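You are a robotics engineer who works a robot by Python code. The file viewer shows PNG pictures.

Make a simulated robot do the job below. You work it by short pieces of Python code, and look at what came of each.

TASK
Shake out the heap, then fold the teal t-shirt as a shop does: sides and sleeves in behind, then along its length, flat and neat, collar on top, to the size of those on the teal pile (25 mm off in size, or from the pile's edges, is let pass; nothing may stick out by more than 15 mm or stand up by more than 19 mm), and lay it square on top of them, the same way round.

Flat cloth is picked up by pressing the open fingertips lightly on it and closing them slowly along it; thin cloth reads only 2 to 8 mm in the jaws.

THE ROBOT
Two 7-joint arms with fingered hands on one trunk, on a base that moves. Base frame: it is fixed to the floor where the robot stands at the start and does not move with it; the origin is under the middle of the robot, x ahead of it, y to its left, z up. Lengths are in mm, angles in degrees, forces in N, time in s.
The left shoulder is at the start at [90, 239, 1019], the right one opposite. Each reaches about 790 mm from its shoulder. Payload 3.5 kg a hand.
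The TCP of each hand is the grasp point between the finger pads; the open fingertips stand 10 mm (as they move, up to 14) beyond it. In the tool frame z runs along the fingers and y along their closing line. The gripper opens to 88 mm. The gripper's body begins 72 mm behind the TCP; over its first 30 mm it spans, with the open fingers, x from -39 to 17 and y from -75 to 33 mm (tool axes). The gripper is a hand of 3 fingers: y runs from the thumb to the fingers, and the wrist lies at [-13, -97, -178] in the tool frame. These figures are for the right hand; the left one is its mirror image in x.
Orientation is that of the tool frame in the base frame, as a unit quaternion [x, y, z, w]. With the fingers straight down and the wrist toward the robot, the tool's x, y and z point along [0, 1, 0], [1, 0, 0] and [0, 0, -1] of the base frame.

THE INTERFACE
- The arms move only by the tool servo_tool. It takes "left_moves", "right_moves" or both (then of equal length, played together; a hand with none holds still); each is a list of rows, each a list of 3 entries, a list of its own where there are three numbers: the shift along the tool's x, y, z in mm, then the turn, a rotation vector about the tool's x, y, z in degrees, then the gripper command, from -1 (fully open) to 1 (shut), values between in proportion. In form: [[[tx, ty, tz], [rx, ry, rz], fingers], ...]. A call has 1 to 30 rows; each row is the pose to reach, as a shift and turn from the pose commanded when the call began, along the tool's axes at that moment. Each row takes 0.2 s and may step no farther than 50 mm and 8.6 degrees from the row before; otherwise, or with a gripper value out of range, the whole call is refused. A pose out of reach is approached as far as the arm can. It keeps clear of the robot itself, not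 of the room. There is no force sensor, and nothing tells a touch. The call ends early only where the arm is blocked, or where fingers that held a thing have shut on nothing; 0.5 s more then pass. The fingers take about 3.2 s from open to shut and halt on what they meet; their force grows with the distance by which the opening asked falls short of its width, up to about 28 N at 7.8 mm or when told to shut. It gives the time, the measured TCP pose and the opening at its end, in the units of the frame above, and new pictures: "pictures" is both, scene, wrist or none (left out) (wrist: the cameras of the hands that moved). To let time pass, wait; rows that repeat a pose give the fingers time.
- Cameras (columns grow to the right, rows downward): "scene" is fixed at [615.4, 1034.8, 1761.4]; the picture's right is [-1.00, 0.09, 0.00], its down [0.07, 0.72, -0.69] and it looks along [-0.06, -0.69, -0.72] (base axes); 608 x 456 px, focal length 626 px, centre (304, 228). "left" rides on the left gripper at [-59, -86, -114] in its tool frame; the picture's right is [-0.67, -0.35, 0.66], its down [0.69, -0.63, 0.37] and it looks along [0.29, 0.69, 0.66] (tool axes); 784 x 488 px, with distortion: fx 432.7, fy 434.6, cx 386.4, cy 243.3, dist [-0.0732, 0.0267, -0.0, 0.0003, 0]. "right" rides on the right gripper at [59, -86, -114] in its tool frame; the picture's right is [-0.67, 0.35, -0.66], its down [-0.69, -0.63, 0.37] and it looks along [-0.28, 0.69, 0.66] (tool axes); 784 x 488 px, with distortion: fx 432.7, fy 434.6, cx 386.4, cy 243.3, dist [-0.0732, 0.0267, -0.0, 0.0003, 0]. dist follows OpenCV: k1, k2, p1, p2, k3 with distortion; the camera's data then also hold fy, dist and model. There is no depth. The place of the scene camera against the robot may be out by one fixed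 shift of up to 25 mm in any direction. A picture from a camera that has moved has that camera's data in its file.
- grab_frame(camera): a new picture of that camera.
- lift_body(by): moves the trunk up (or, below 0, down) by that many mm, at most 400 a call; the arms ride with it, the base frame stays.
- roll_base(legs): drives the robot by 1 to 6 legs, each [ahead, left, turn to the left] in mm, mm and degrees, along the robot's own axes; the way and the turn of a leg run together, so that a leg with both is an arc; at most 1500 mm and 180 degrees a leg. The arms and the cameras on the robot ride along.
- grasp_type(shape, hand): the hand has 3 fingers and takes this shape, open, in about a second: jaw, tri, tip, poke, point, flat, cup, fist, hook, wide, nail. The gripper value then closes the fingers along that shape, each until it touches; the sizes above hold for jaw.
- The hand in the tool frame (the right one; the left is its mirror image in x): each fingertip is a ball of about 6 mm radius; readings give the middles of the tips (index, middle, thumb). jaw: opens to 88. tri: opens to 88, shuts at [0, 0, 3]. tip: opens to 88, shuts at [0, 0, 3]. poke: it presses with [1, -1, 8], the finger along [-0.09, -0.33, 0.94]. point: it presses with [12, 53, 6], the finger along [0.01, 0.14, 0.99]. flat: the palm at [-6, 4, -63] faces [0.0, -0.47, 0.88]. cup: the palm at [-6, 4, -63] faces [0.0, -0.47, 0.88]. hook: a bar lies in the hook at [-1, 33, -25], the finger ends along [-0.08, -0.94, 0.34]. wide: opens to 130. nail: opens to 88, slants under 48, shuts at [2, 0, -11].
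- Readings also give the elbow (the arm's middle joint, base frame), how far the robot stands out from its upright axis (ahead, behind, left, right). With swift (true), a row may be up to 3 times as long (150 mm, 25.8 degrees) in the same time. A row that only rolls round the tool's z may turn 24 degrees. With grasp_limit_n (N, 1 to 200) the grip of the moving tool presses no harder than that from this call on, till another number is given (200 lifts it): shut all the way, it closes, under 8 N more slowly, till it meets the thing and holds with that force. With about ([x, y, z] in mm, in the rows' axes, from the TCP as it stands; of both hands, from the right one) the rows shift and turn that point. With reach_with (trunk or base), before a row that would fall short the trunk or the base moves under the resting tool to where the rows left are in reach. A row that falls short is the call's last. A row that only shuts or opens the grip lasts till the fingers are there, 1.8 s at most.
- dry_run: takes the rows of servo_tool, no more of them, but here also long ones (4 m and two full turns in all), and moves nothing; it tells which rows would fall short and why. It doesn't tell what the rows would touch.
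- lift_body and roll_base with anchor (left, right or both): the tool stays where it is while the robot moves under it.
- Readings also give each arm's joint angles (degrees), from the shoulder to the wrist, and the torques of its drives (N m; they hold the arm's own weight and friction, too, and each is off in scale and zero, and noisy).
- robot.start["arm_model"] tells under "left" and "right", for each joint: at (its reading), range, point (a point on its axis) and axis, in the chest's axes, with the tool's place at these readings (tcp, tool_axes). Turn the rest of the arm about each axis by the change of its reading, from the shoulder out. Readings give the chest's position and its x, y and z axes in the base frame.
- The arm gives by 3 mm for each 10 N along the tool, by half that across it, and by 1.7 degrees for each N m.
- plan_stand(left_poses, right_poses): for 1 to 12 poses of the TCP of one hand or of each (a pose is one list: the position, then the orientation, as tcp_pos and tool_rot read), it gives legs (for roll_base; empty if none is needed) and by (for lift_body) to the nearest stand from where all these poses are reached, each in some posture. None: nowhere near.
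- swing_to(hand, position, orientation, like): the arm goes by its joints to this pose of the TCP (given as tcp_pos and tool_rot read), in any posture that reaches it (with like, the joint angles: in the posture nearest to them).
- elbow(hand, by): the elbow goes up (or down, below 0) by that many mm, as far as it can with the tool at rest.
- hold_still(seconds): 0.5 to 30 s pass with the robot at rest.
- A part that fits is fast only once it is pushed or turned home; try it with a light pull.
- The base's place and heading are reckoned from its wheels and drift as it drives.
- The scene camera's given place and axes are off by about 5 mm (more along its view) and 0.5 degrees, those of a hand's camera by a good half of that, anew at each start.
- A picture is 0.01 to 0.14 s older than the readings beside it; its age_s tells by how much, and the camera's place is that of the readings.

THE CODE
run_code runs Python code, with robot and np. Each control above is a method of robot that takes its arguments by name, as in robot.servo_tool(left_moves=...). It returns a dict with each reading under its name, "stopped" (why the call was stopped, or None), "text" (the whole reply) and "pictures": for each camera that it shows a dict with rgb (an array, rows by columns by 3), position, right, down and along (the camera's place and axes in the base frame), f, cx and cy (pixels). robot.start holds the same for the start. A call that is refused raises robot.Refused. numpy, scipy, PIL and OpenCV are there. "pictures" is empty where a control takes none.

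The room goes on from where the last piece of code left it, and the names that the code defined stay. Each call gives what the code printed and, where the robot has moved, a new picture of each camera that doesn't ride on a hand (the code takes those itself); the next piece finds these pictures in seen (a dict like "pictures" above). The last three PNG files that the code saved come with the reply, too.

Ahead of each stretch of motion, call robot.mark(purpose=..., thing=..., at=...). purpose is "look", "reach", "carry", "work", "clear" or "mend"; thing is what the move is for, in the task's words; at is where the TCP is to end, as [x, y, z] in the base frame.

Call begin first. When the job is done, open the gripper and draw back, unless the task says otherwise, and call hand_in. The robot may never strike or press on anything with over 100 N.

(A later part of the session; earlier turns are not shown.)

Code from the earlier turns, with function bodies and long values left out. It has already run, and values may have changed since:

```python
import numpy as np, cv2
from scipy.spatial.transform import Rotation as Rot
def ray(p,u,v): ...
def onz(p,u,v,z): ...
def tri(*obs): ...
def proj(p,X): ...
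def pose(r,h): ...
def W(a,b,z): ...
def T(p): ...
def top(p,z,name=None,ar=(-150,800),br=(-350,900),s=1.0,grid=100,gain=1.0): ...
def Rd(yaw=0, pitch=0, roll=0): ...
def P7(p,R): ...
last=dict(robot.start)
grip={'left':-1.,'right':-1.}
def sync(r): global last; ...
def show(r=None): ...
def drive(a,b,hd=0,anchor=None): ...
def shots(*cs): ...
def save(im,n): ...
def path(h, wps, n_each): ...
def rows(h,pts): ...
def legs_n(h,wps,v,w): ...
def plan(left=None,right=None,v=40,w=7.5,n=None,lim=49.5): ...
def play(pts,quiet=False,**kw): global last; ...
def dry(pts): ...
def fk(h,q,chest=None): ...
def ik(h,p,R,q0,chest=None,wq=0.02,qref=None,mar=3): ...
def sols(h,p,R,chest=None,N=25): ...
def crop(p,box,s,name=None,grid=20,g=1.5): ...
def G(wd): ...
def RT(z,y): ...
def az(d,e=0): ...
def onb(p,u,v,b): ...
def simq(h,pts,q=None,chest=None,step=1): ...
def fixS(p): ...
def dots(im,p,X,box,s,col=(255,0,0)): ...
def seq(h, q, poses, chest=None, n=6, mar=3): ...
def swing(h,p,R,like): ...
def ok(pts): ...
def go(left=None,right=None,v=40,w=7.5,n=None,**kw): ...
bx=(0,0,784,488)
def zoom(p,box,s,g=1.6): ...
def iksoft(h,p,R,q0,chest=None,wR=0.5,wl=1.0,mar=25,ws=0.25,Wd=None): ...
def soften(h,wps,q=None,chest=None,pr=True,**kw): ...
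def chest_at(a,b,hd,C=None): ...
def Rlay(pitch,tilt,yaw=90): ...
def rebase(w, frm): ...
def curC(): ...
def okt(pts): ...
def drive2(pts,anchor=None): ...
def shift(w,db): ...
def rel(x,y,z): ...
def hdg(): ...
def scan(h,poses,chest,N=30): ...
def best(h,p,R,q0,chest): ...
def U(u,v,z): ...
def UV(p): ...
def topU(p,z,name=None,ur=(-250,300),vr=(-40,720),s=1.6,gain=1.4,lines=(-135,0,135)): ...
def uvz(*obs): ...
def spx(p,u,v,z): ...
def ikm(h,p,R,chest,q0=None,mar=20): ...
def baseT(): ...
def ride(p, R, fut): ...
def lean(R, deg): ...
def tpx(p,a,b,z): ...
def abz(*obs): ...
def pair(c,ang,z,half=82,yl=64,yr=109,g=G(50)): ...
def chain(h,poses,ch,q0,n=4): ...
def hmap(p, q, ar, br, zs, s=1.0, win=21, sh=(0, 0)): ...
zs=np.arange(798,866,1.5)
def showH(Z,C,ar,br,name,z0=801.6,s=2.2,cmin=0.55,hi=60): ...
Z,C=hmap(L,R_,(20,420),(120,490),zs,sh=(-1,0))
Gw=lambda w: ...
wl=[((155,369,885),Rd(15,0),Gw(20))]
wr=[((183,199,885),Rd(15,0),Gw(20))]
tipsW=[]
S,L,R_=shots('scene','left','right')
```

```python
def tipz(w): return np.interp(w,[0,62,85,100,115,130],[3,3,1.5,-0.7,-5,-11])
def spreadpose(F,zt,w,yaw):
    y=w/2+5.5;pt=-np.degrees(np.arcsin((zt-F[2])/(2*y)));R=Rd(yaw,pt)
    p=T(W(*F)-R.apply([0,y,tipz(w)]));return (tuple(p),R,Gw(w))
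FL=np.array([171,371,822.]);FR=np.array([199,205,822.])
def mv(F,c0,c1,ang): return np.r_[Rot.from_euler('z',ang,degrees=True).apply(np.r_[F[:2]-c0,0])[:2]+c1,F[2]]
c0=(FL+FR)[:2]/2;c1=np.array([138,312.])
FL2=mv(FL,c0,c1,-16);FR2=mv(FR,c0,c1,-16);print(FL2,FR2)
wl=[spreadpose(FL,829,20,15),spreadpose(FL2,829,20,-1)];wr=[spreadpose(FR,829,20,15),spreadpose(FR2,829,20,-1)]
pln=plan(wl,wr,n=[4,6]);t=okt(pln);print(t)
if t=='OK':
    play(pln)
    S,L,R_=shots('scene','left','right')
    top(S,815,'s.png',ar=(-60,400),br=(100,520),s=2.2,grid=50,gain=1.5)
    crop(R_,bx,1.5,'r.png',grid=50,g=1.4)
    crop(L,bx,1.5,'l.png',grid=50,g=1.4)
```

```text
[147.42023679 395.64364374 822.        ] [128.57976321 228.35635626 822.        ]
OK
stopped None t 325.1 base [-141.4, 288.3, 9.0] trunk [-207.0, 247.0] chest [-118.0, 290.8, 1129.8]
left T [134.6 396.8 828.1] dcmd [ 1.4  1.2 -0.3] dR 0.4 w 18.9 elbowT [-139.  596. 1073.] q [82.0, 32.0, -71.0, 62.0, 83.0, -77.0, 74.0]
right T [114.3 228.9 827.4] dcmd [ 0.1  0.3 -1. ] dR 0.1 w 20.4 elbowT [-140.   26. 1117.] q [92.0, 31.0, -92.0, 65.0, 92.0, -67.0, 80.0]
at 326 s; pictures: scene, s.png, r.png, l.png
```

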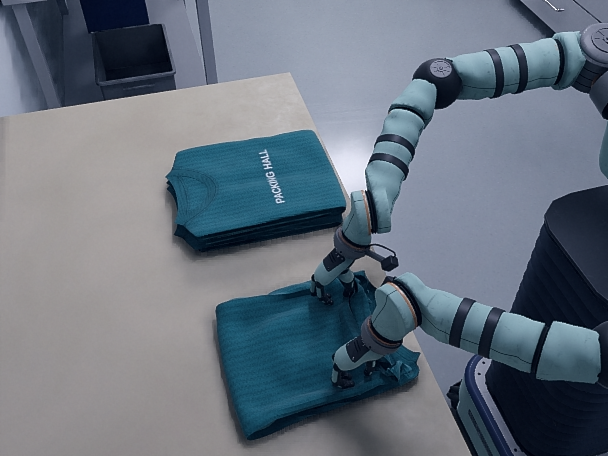

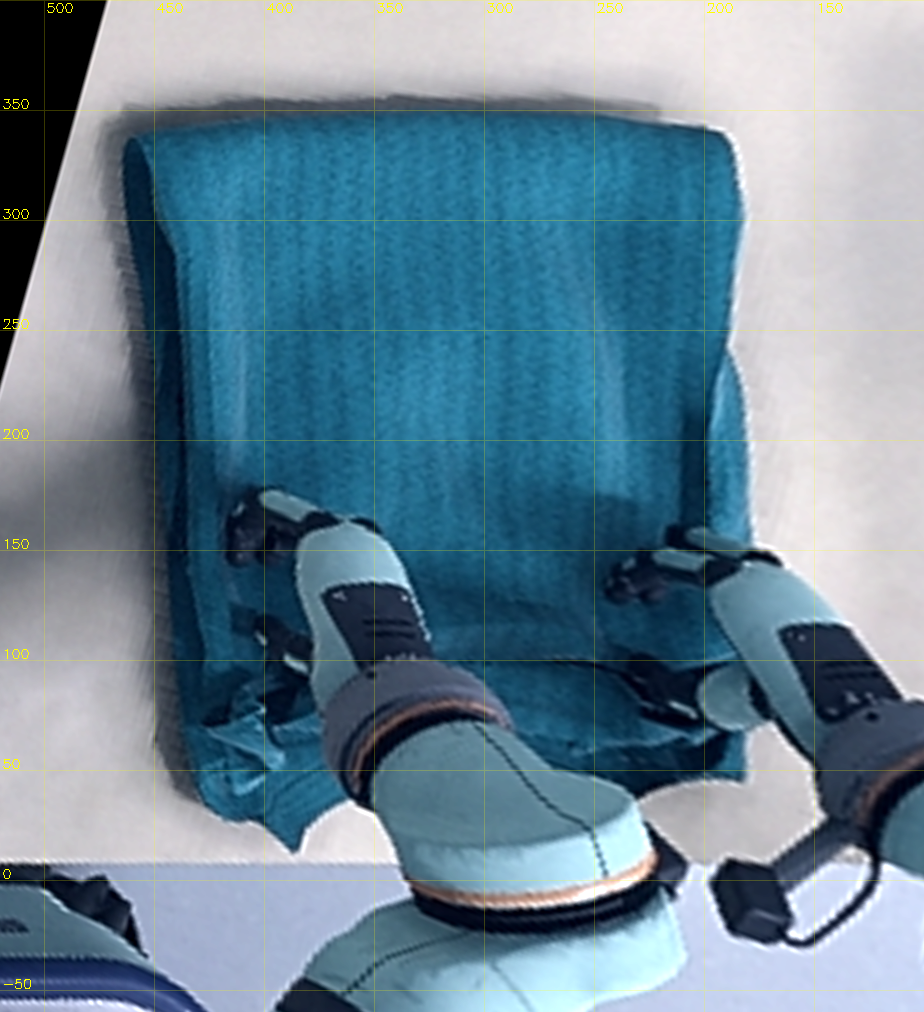

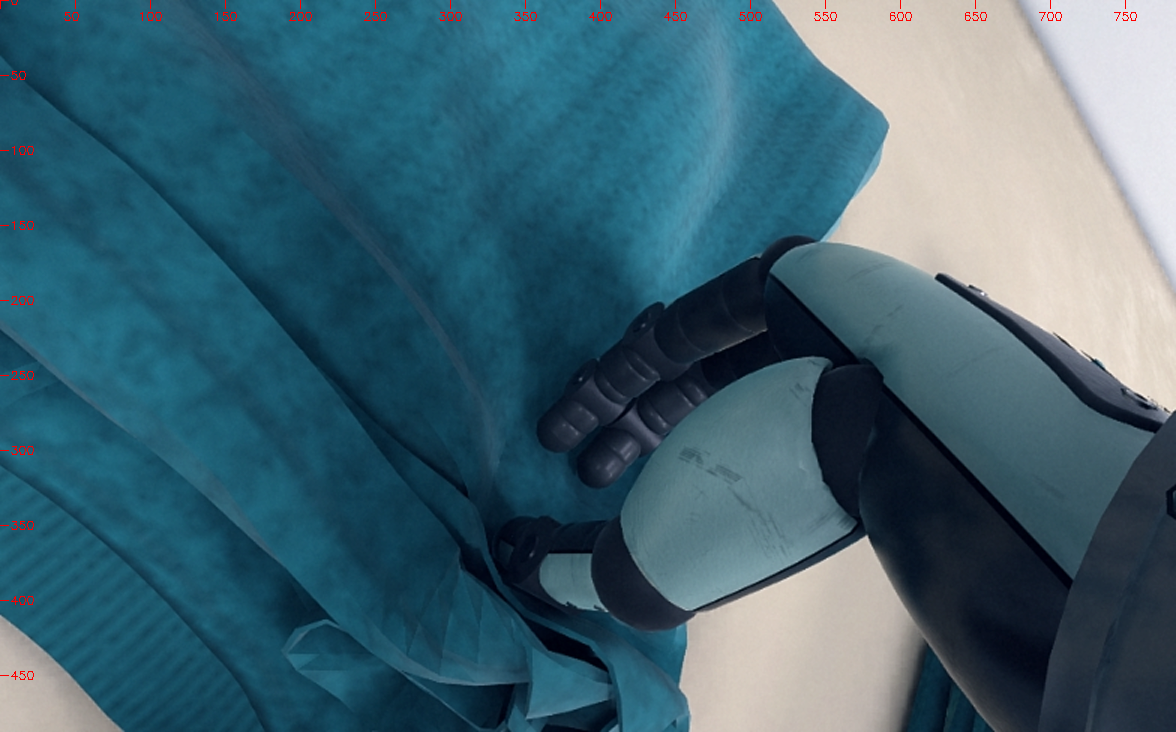

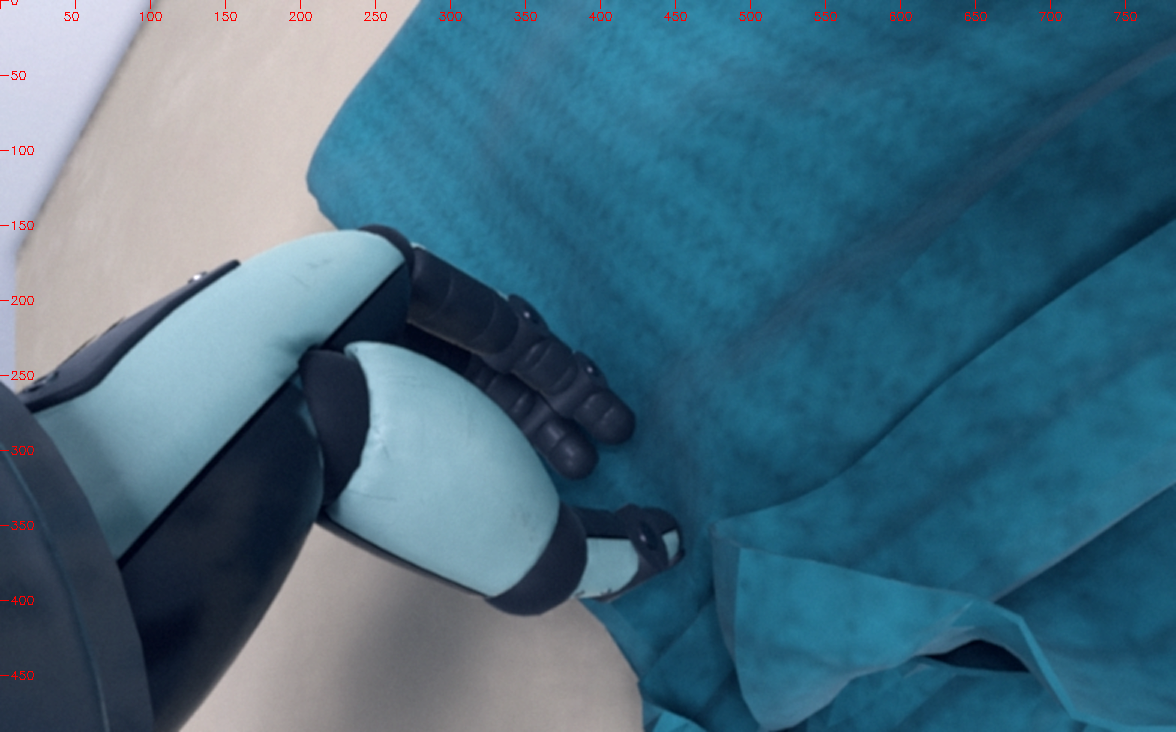

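```python
ws=[40,60,80,100,115,130];zt=[829,829,828,826,824,822]
wl=[spreadpose(FL2,z,w,-1) for w,z in zip(ws,zt)];wr=[spreadpose(FR2,z,w,-1) for w,z in zip(ws,zt)]
pln=plan(wl,wr,n=[3,3,3,3,3,3]);t=okt(pln);print(t)
if t=='OK':
    play(pln)
    S,L,R_=shots('scene','left','right')
    top(S,815,'s.png',ar=(-60,400),br=(100,520),s=2.2,grid=50,gain=1.5)
    crop(R_,bx,1.5,'r.png',grid=50,g=1.4)
    crop(L,bx,1.5,'l.png',grid=50,g=1.4)
```

```text
OK
stopped None t 330.2 base [-141.4, 288.3, 9.0] trunk [-207.0, 247.0] chest [-118.8, 290.8, 1129.8]
left T [ 78.3 397.5 810.7] dcmd [ 1.2  0.9 -0.3] dR 0.1 w 129.6 elbowT [-162.  655. 1054.] q [74.0, 42.0, -75.0, 91.0, 60.0, -78.0, 98.0]
right T [ 58.4 229.4 810.3] dcmd [ 0.4 -0.1 -0.7] dR 0.3 w 129.9 elbowT [-148.  -14. 1123.] q [92.0, 39.0, -98.0, 92.0, 64.0, -69.0, 113.0]
at 330 s; pictures: scene, s.png, r.png, l.png
```

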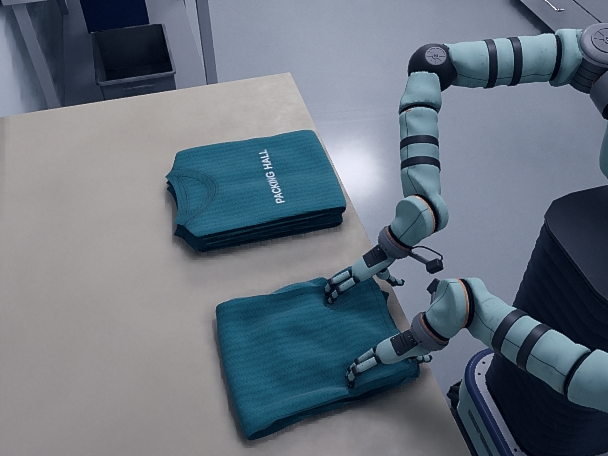

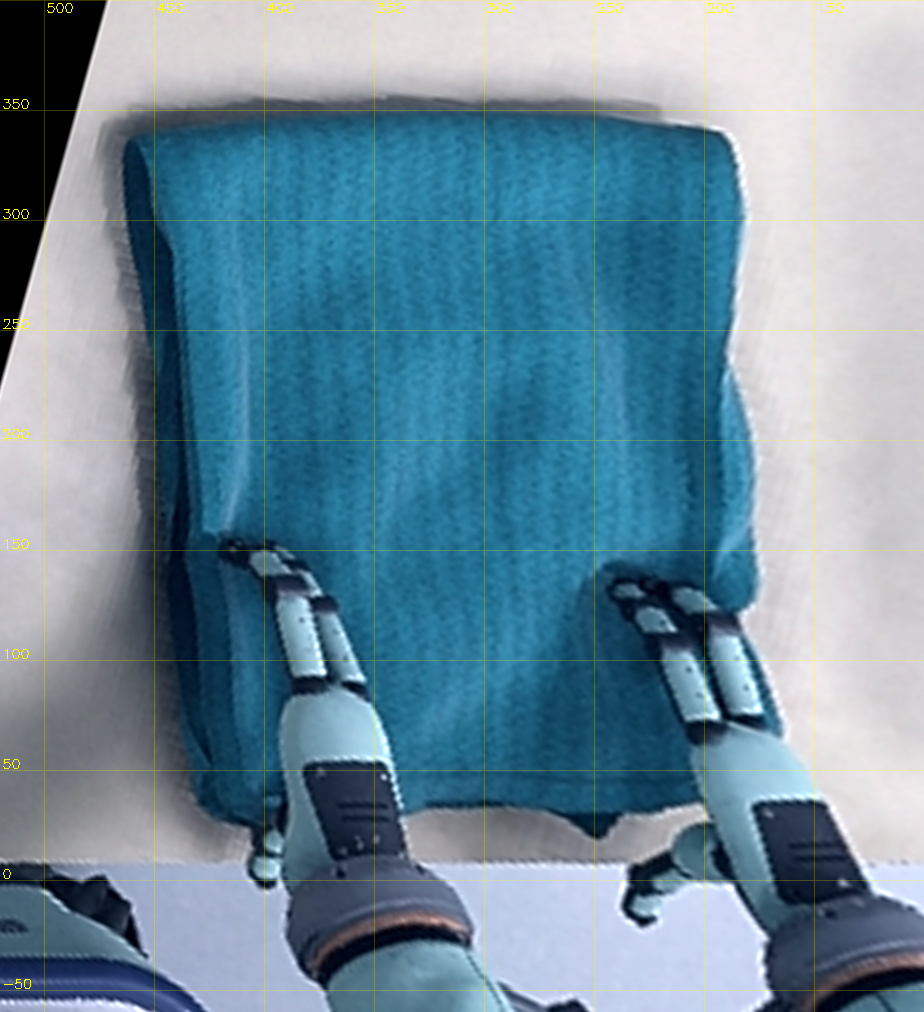

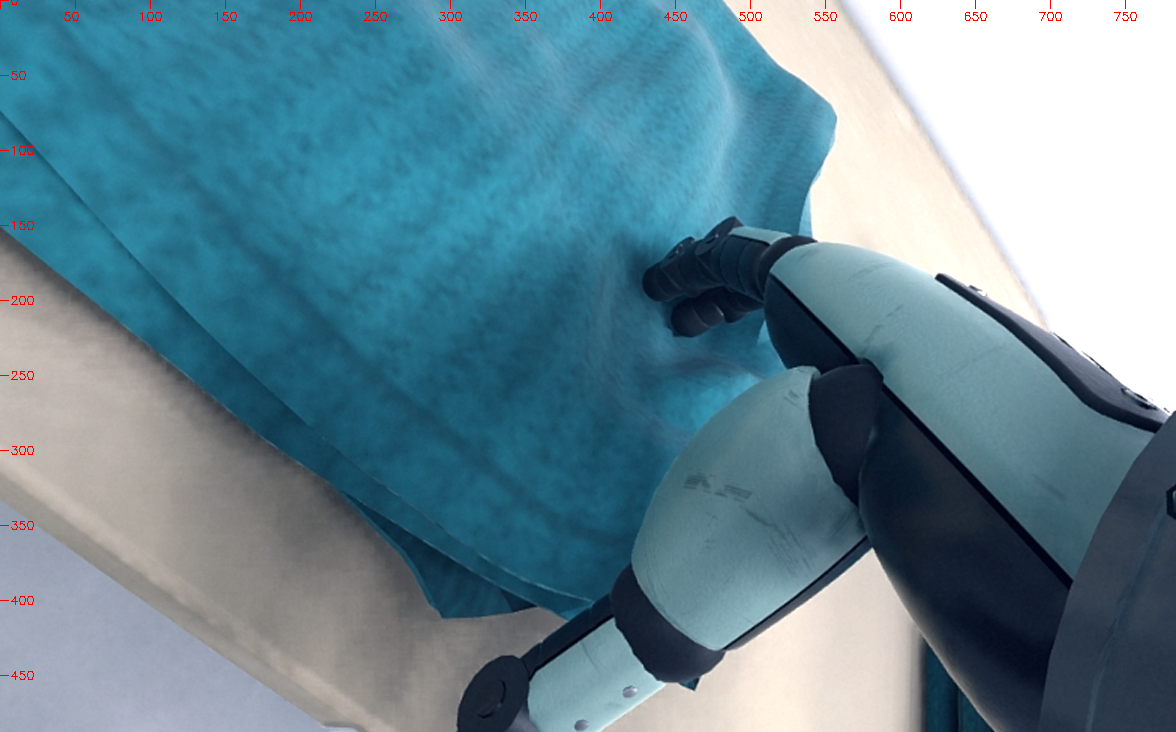

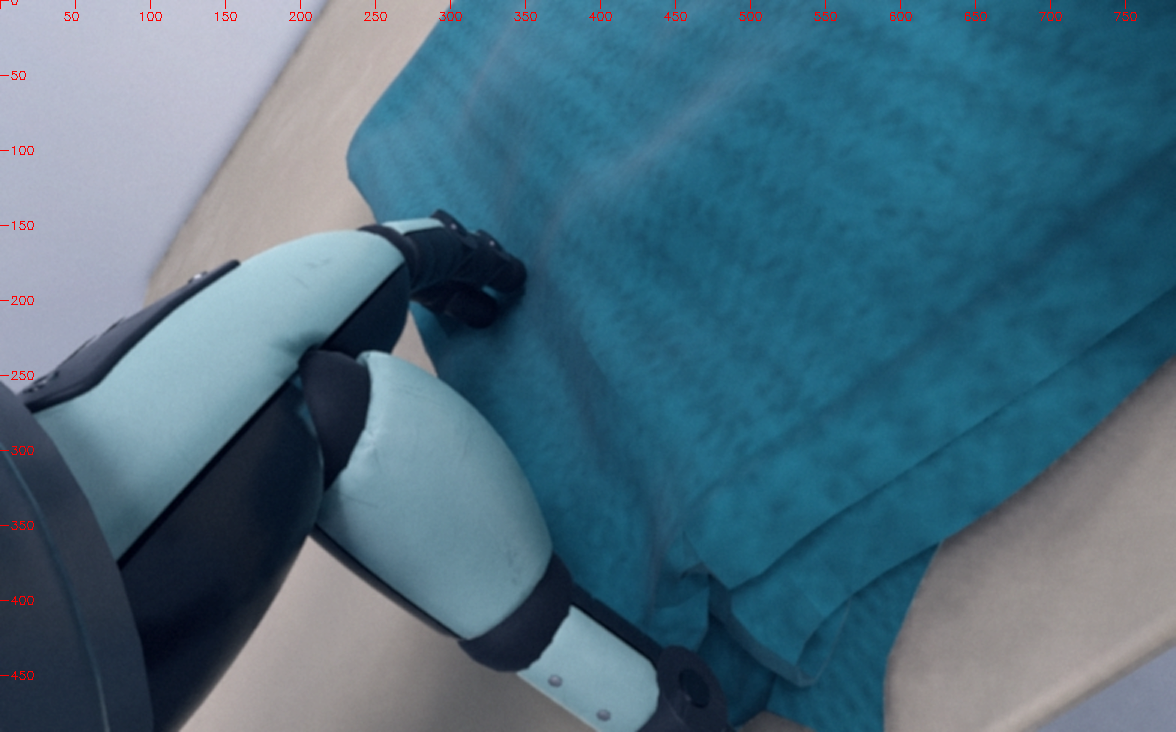

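```python
FL3=FL2+[-76,-1,0];FR3=FR2+[-83,-1,0]
wl=[spreadpose(FL3,824,130,-3)];wr=[spreadpose(FR3,824,130,-3)]
pln=plan(wl,wr,n=[6]);t=okt(pln);print(t)
if t=='OK':
    robot.mark(purpose='work',thing='teal t-shirt',at=W(*wr[0][0]).tolist())
    play(pln)
    S,L,R_=shots('scene','left','right')
    crop(S,(330,230,490,390),6,'s.png',grid=10,g=1.8)
    crop(R_,bx,1.5,'r.png',grid=50,g=1.4)
    crop(L,bx,1.5,'l.png',grid=50,g=1.4)
```

```text
OK
stopped None t 332.1 base [-141.4, 288.3, 9.0] trunk [-207.0, 247.0] chest [-119.4, 290.9, 1129.8]
left T [  1.3 399.3 811.4] dcmd [ 0.3  1.  -0.6] dR 0.2 w 129.9 elbowT [-177.  686. 1053.] q [71.0, 48.0, -76.0, 110.0, 59.0, -88.0, 110.0]
right T [-25.4 230.9 811.4] dcmd [-0.4 -0.2 -0.6] dR 0.1 w 129.9 elbowT [-153.  -29. 1127.] q [92.0, 42.0, -100.0, 111.0, 64.0, -83.0, 133.0]
at 334 s; pictures: scene, s.png, r.png, l.png
```

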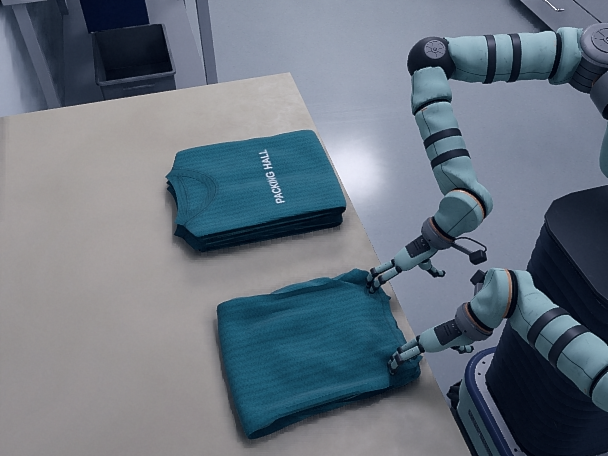

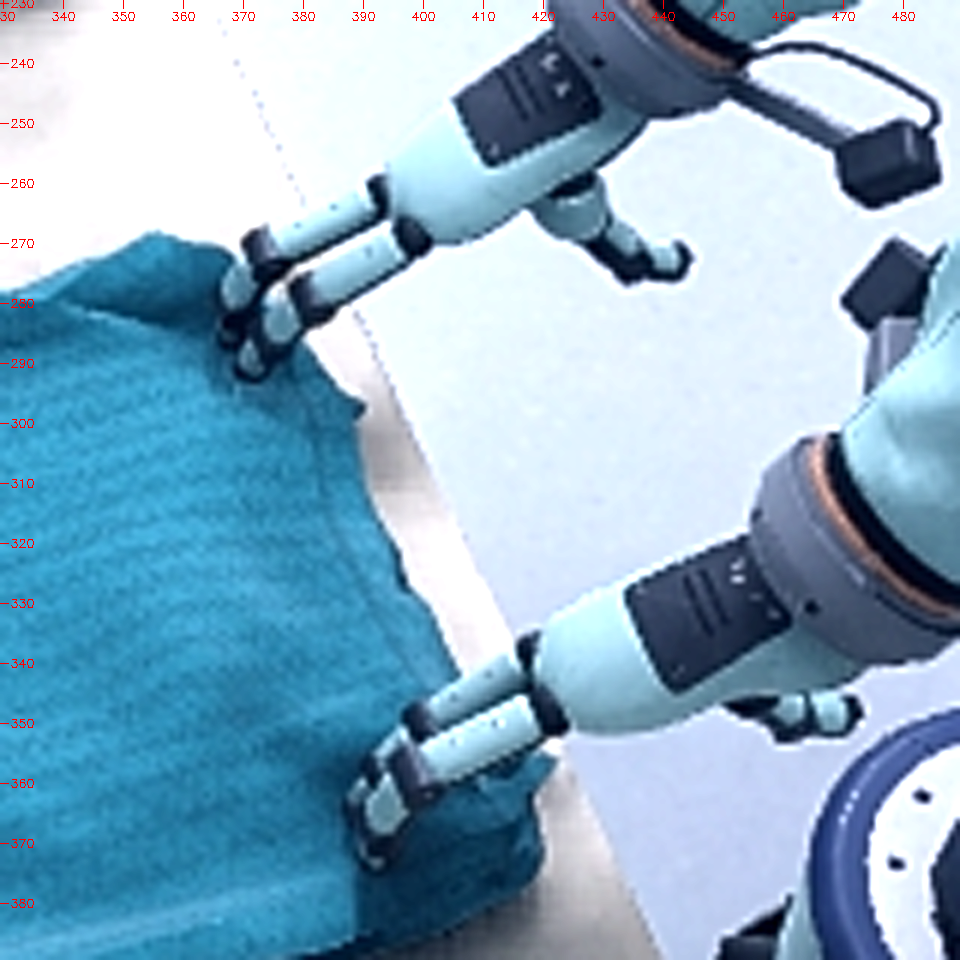

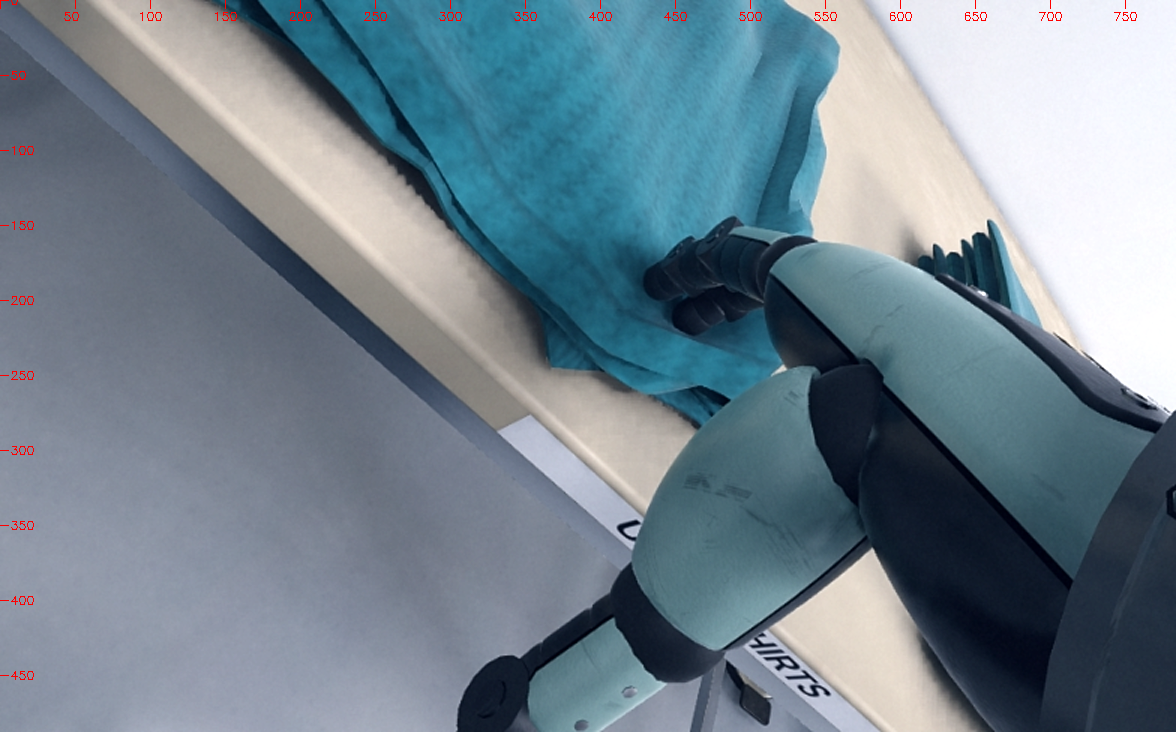

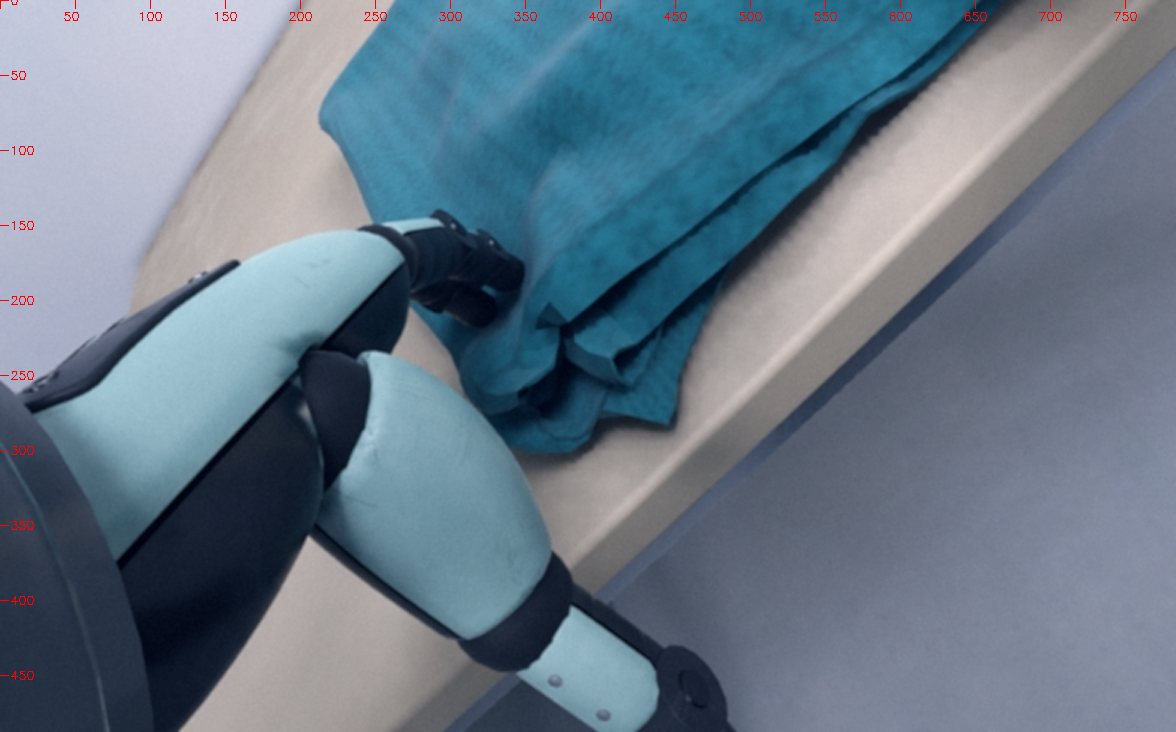

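```python
def sp2(F,dz,yaw): return spreadpose(np.array(F,float),F[2]+dz,130,yaw)
wl=[sp2((78,394,850),4,-2),sp2((125,392,848),8,0),sp2((130,392,813.5),16,0),sp2((54,391,813.5),16,-2)]
wr=[sp2((55,227,850),4,-2),sp2((125,228,848),8,0),sp2((130,228,813.5),16,0),sp2((47,227,813.5),16,-2)]
pln=plan(wl,wr,n=[2,2,3,6]);t=okt(pln);print(t)
if t=='OK':
    play(pln)
    S,L,R_=shots('scene','left','right')
    top(S,812,'s.png',ar=(-120,340),br=(100,520),s=2.2,grid=50,gain=1.5)
    crop(R_,bx,1.5,'r.png',grid=50,g=1.4)
    crop(L,bx,1.5,'l.png',grid=50,g=1.4)
```

```text
OK
stopped None t 339.8 base [-141.4, 288.3, 9.0] trunk [-207.0, 247.0] chest [-119.9, 290.7, 1130.2]
left T [-16.5 394.4 811. ] dcmd [0.6 1.  0.4] dR 0.5 w 129.9 elbowT [-173.  680. 1057.] q [72.0, 47.0, -77.0, 110.0, 67.0, -90.0, 111.0]
right T [-23.9 229.5 811.2] dcmd [0.3 0.1 0.6] dR 0.5 w 129.6 elbowT [-153.  -31. 1133.] q [92.0, 43.0, -99.0, 108.0, 69.0, -78.0, 125.0]
at 341 s; pictures: scene, s.png, r.png, l.png
```

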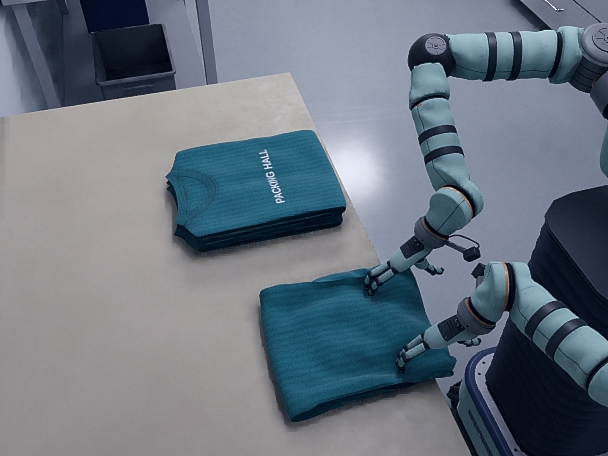

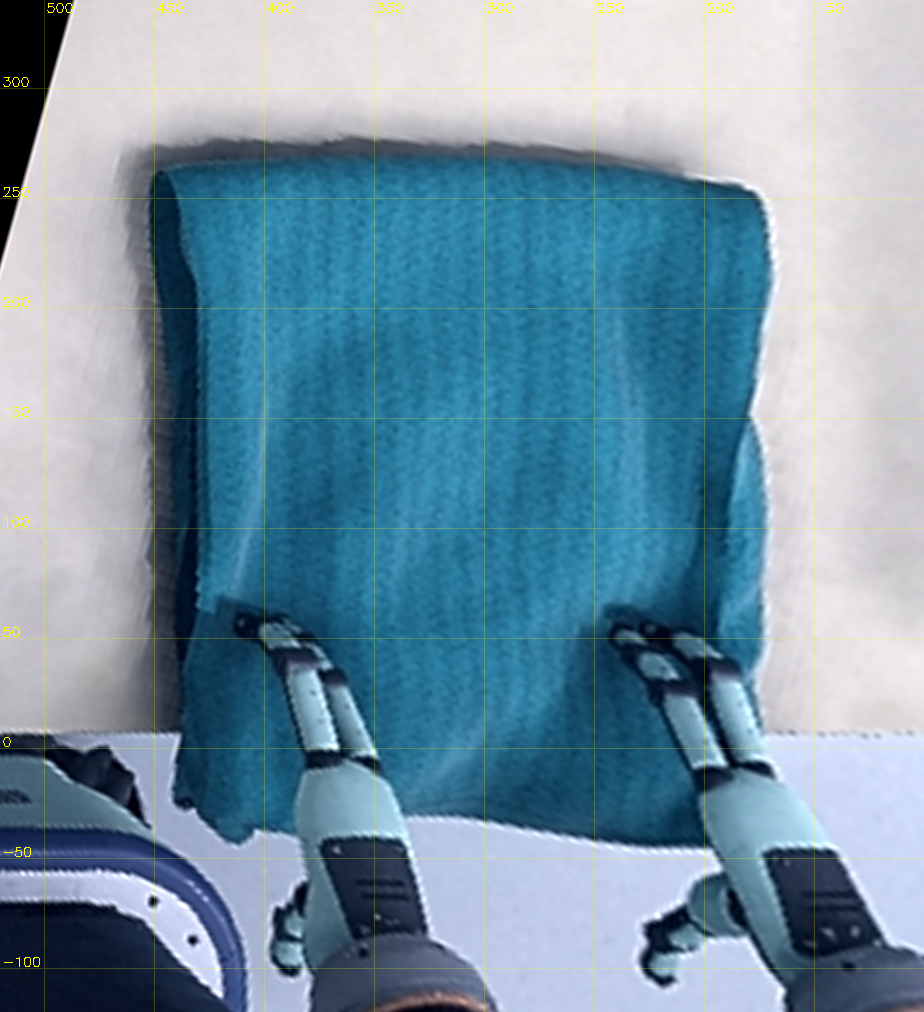

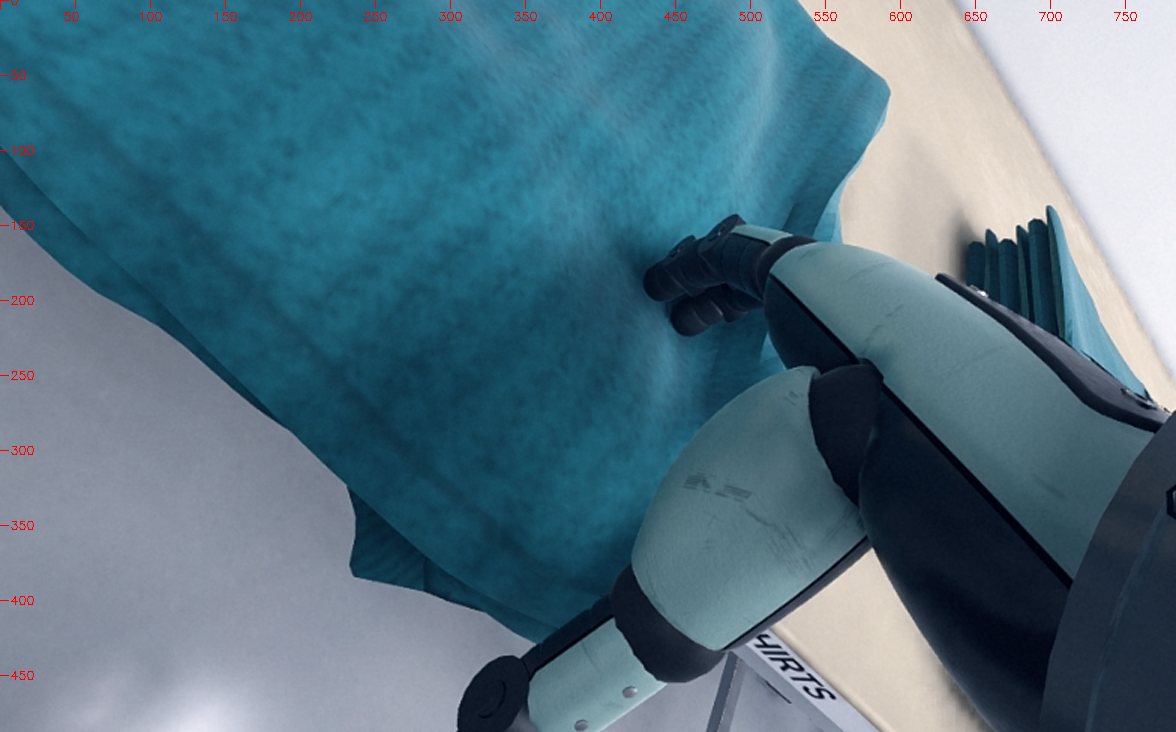

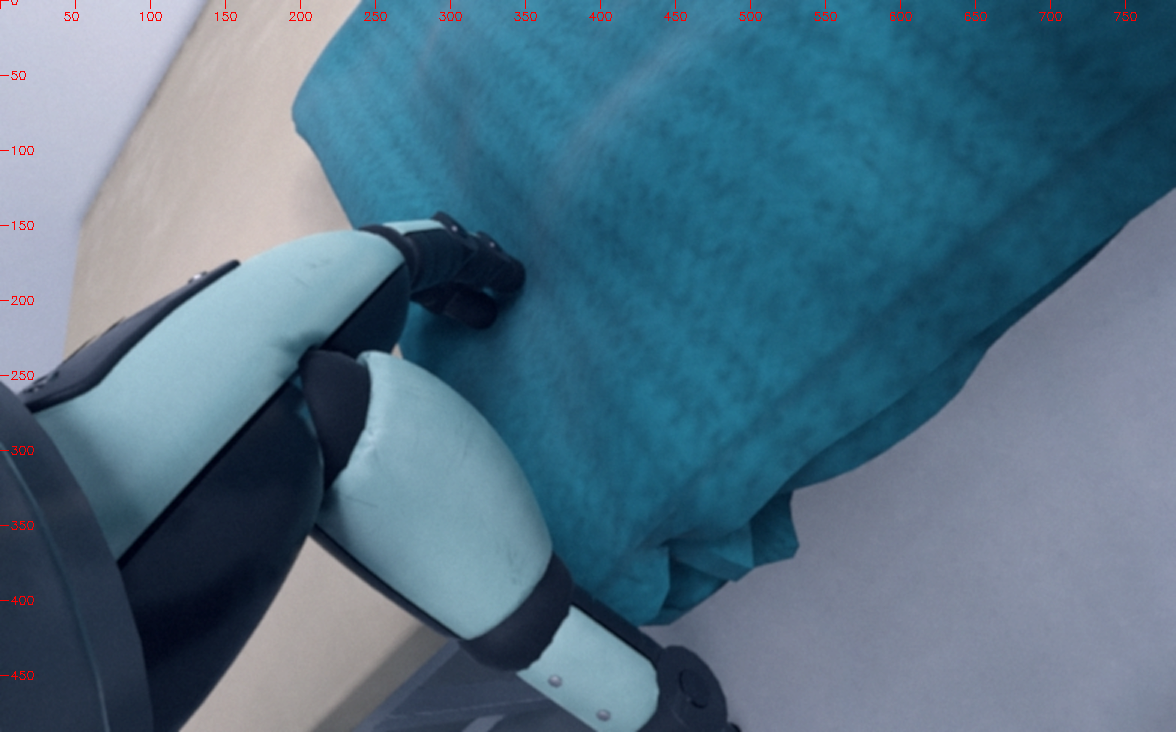

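```python
bl,br_=398,200
for pt in (70,80):
    wl=[((-25,395,845),Rd(0,0),-1),((-70,bl,835),Rd(0,35),-1),((-75,bl,805),Rd(0,pt),-1),((-8,bl,802),Rd(0,pt),-1),((-12,bl,814),Rd(0,pt),-1)]
    wr=[((-30,226,845),Rd(0,0),-1),((-70,br_,835),Rd(0,35),-1),((-75,br_,805),Rd(0,pt),-1),((-8,br_,802),Rd(0,pt),-1),((-12,br_,814),Rd(0,pt),-1)]
    print(pt,okt(plan(wl,wr)))
ch=(np.array(last['chest position']),np.array(last['chest axes']).T)
for h,w in(('left',wl),('right',wr)):
    for o in chain(h,[(x[0],x[1]) for x in w],ch,last[h+'_joint angles']): print(h,o)
print(last['text'][-700:])
```

```text
70 OK
80 OK
left ([73, 49, -76, 118, 65, -98, 120], 0, 26)
left ([59, 44, -90, 129, 20, -124, 146], 0, 15, 'elb', [-209, 688, 989])
left ([33, 31, -83, 94, -51, -116, 153], 0, 19, 'elb', [-311, 659, 878])
left ([34, 28, -74, 84, -57, -102, 152], 0, 20, 'elb', [-301, 641, 876])
left ([34, 29, -73, 87, -57, -102, 149], 0, 20, 'elb', [-302, 648, 878])
right ([94, 46, -98, 116, 66, -83, 129], 0, 28)
right ([67, 45, -98, 129, 24, -123, 152], 0, 15, 'elb', [-202, -79, 1020])
right ([33, 32, -84, 94, -52, -113, 153], 0, 19, 'elb', [-323, -58, 880])
right ([34, 28, -73, 83, -60, -99, 152], 0, 20, 'elb', [-314, -38, 875])
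right ([34, 29, -73, 87, -60, -98, 150], 0, 20, 'elb', [-315, -45, 878])
54, -0.039, -0.036]
right_gripper_width: 129.6
right_shape: wide
right_fingertips: [[5.2, 69.9, -12.0], [-9.2, 71.0, -10.9], [0.4, -70.9, -13.4]]
right_joint angles: [92.4, 42.7, -99.4, 108.3, 69.2, -77.9, 124.6]
right_joint torques: [7.61, 2.3, 3.51, -0.02, 0.44, 0.12, 0.02]
right_elbow: [273.0, 17.0, 1133.0]
left joints allow a turn about the tool's z of: [180.0, -50.0]
right joints allow a turn about the tool's z of: [90.0, -50.0]
trunk travel left (down, up): [-207.0, 247.0]
robot x, y, heading: [-141.4, 288.3, 9.0]
stands out: [580.0, 240.0, 440.0, 400.0]
chest position: [-119.9, 290.7, 1130.2]
chest axes: [[0.9745, 0.1534, -0.1637], [-0.1556, 0.9878, -0.0002], [0.1616, 0.0257, 0.9865]]
at 341 s; pictures: scene
```

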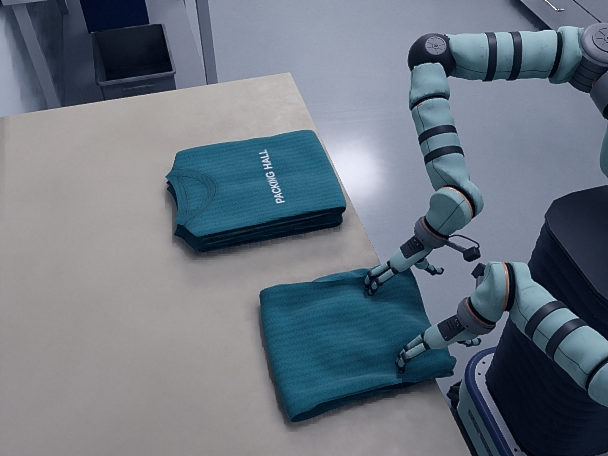

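```python
wl=[((-22,395,842),Rd(0,0),-1),((-62,bl,835),Rd(0,38),-1),((-72,bl,805),Rd(0,80),-1)]
wr=[((-28,226,842),Rd(0,0),-1),((-62,205,835),Rd(0,38),-1),((-72,br_,805),Rd(0,80),-1)]
robot.mark(purpose='reach',thing='teal t-shirt',at=W(-12,br_,814).tolist())
go(wl,wr,n=[2,6,7])
S,L,R_=shots('scene','left','right')
top(S,805,'s.png',ar=(-160,340),br=(100,520),s=2,grid=50,gain=1.5)
crop(R_,bx,1.5,'r.png',grid=50,g=1.4)
crop(L,bx,1.5,'l.png',grid=50,g=1.4);
```

```text
stopped None t 344.4 base [-141.4, 288.3, 9.0] trunk [-207.0, 247.0] chest [-120.1, 290.4, 1128.8]
left T [-71.7 398.3 804.8] dcmd [ 0.3  0.4 -0.2] dR 0.5 w 129.9 elbowT [-284.  655.  890.] q [39.0, 32.0, -91.0, 94.0, -40.0, -126.0, 159.0]
right T [-72.  199.9 804.7] dcmd [ 0.  -0.1 -0.3] dR 0.3 w 129.9 elbowT [-286.  -52.  899.] q [42.0, 32.0, -94.0, 94.0, -37.0, -127.0, 161.0]
at 344 s; pictures: scene, s.png, r.png, l.png
```

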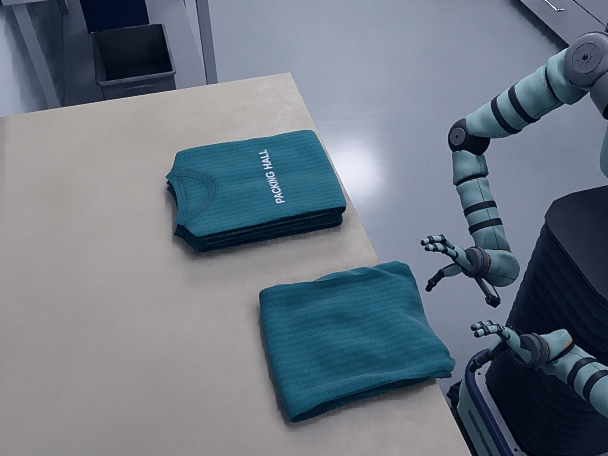

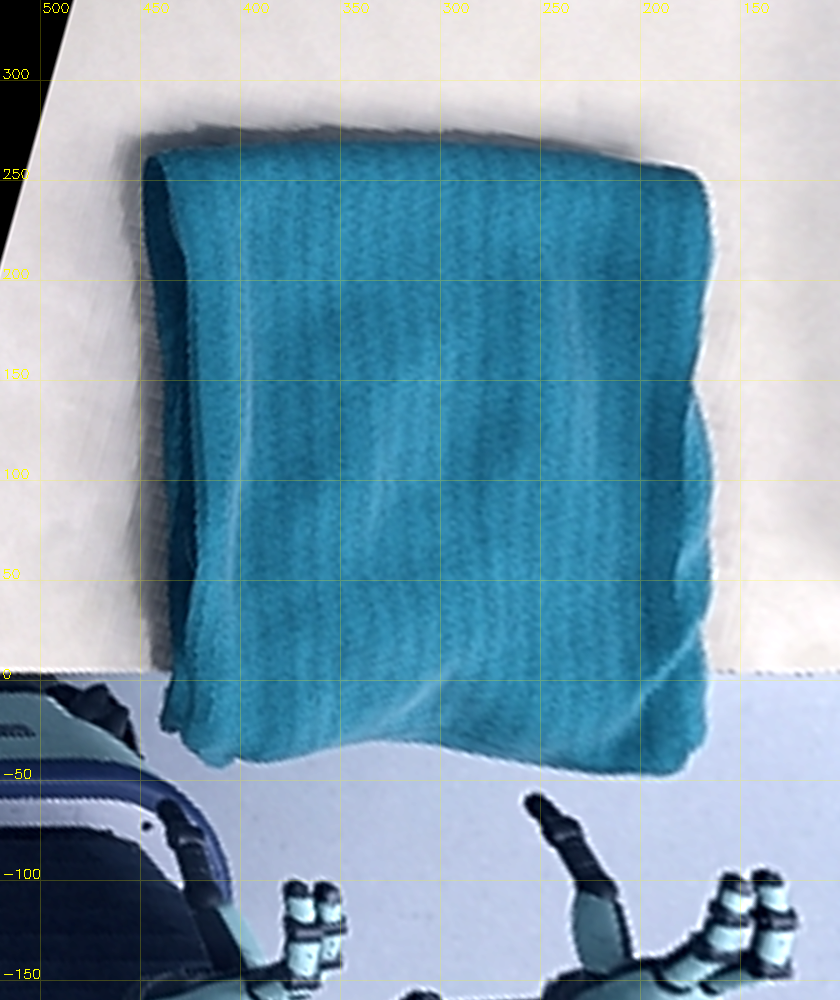

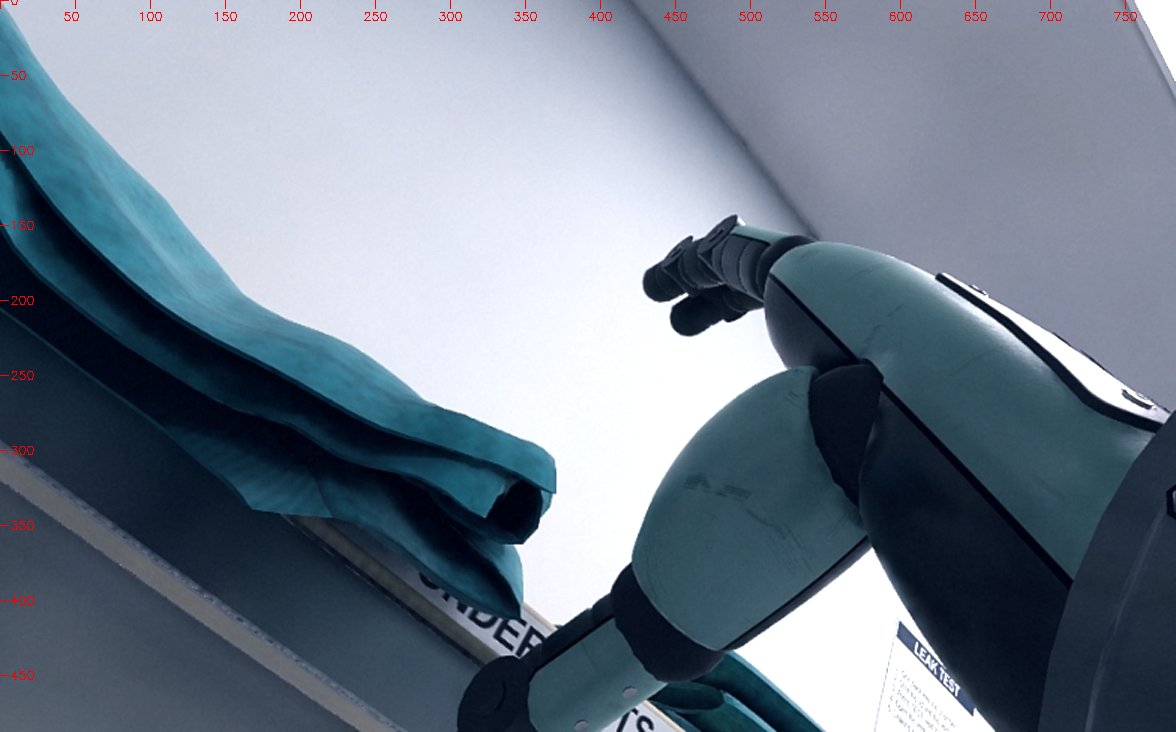

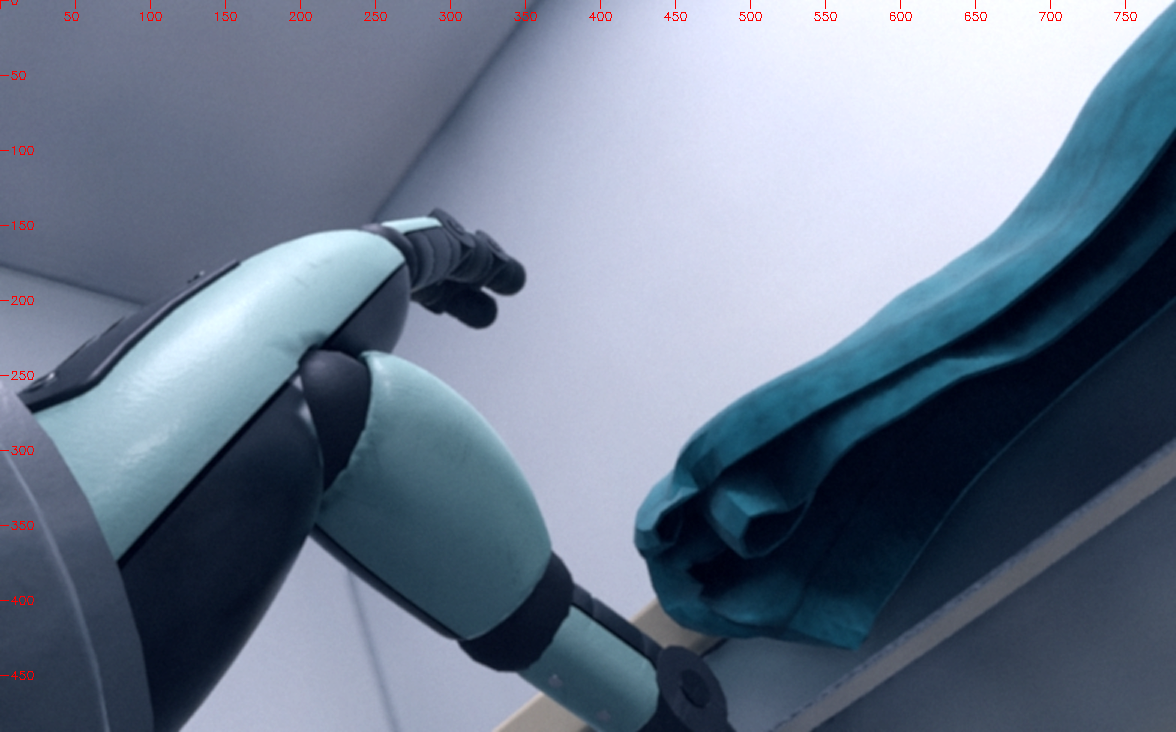

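```python
def onb(p,u,v,b):
    o,d=ray(p,u,v);o2=T(o);d2=T(o+d)-o2;t=(b-o2[1])/d2[1];return (o2+t*d2).round()
def ona(p,u,v,a):
    o,d=ray(p,u,v);o2=T(o);d2=T(o+d)-o2;t=(a-o2[0])/d2[0];return (o2+t*d2).round()
print('cams',T(R_['position']).round(),T(L['position']).round())
for nm,p,u,v in[('R neck',R_,251,510),('R shoulder',R_,520,617),('R hem top',R_,555,460),('R hem bot',R_,525,542),('L neck',L,858,647),('L shoulder',L,672,620),('L hem',L,636,530),('L panel',L,750,557)]:
    print(nm,[ona(p,u/1.5,v/1.5,a).tolist() for a in(-55,-45,-35,-25)])
print('table top edge',ona(R_,527/1.5,603/1.5,1),ona(R_,556/1.5,628/1.5,1),ona(L,655/1.5,598/1.5,1),ona(L,500/1.5,728/1.5,1))
print('table bottom edge',ona(R_,420/1.5,580/1.5,1),ona(L,725/1.5,642/1.5,1))
im=crop(S,(380,220,520,400),5,None,grid=10,g=1.6)
for h in('left','right'):
    p,R=pose(last,h)
    for t in last[h+'_fingertips']:
        q=proj(S,(p+R.apply(t))[None])[0];cv2.circle(im,(int((q[0]-380+.5)*5),int((q[1]-220+.5)*5)),15,(255,0,0),1)
save(im,'s.png')
```

```text
cams [-199.  259.  740.] [-198.  339.  740.]
R neck [[-55.0, 246.0, 762.0], [-45.0, 245.0, 763.0], [-35.0, 244.0, 765.0], [-25.0, 244.0, 766.0]]
R shoulder [[-55.0, 182.0, 780.0], [-45.0, 176.0, 782.0], [-35.0, 171.0, 785.0], [-25.0, 165.0, 788.0]]
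R hem top [[-55.0, 196.0, 818.0], [-45.0, 191.0, 823.0], [-35.0, 187.0, 828.0], [-25.0, 182.0, 834.0]]
R hem bot [[-55.0, 191.0, 795.0], [-45.0, 186.0, 799.0], [-35.0, 181.0, 803.0], [-25.0, 177.0, 806.0]]
L neck [[-55.0, 377.0, 749.0], [-45.0, 380.0, 750.0], [-35.0, 382.0, 750.0], [-25.0, 385.0, 751.0]]
L shoulder [[-55.0, 409.0, 776.0], [-45.0, 414.0, 778.0], [-35.0, 419.0, 781.0], [-25.0, 424.0, 783.0]]
L hem [[-55.0, 405.0, 798.0], [-45.0, 410.0, 802.0], [-35.0, 414.0, 806.0], [-25.0, 419.0, 810.0]]
L panel [[-55.0, 385.0, 776.0], [-45.0, 388.0, 778.0], [-35.0, 391.0, 781.0], [-25.0, 394.0, 783.0]]
table top edge [  1. 152. 800.] [  1. 137. 800.] [  1. 438. 799.] [  1. 521. 797.]
table bottom edge [  1. 188. 784.] [  1. 425. 775.]
at 344 s; pictures: s.png
```

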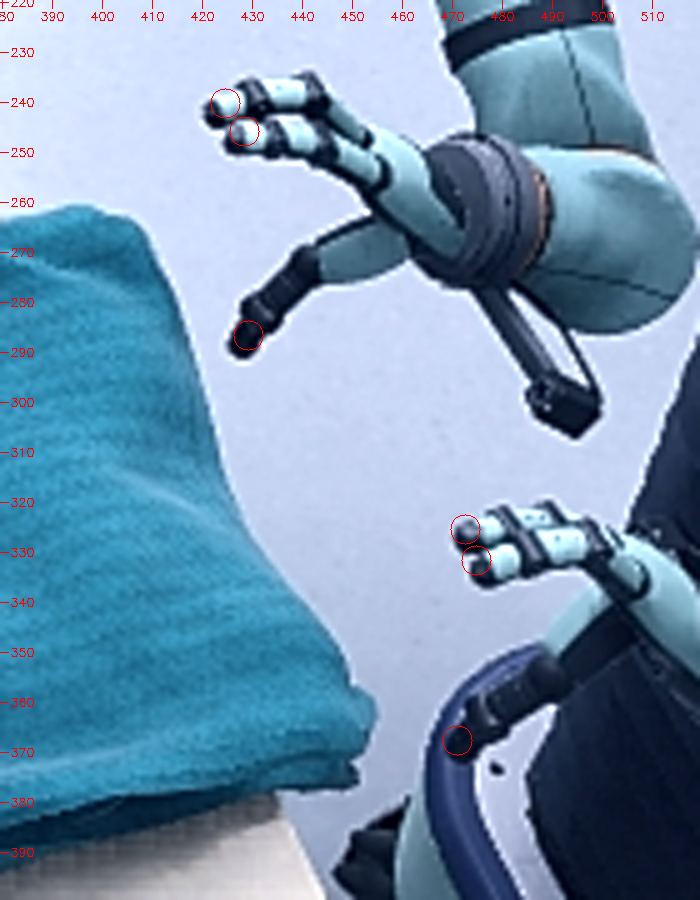

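```python
bl,br_=394,203
RS=Rd(0,88)
wl=[((-68,bl,790),Rd(0,86),Gw(94)),((-13,bl,789),RS,Gw(94))]
wr=[((-68,br_,792),Rd(0,86),Gw(94)),((-13,br_,791),RS,Gw(94))]
pln=plan(wl,wr,n=[4,5]);t=okt(pln);print(t)
if t=='OK':
    play(pln)
    S,L,R_=shots('scene','left','right')
    crop(R_,bx,1.5,'r.png',grid=50,g=1.6)
    crop(L,bx,1.5,'l.png',grid=50,g=1.6);
```

```text
OK
stopped None t 346.7 base [-141.4, 288.3, 9.0] trunk [-207.0, 247.0] chest [-119.8, 290.5, 1129.2]
left T [-12.  395.  788.9] dcmd [ 0.8  1.2 -0.1] dR 0.3 w 93.6 elbowT [-280.  616.  878.] q [39.0, 24.0, -83.0, 72.0, -49.0, -120.0, 168.0]
right T [-12.9 203.  790.2] dcmd [ 0.1 -0.  -0.8] dR 0.3 w 93.9 elbowT [-288.  -13.  882.] q [40.0, 25.0, -84.0, 72.0, -50.0, -118.0, 168.0]
at 347 s; pictures: scene, r.png, l.png
```

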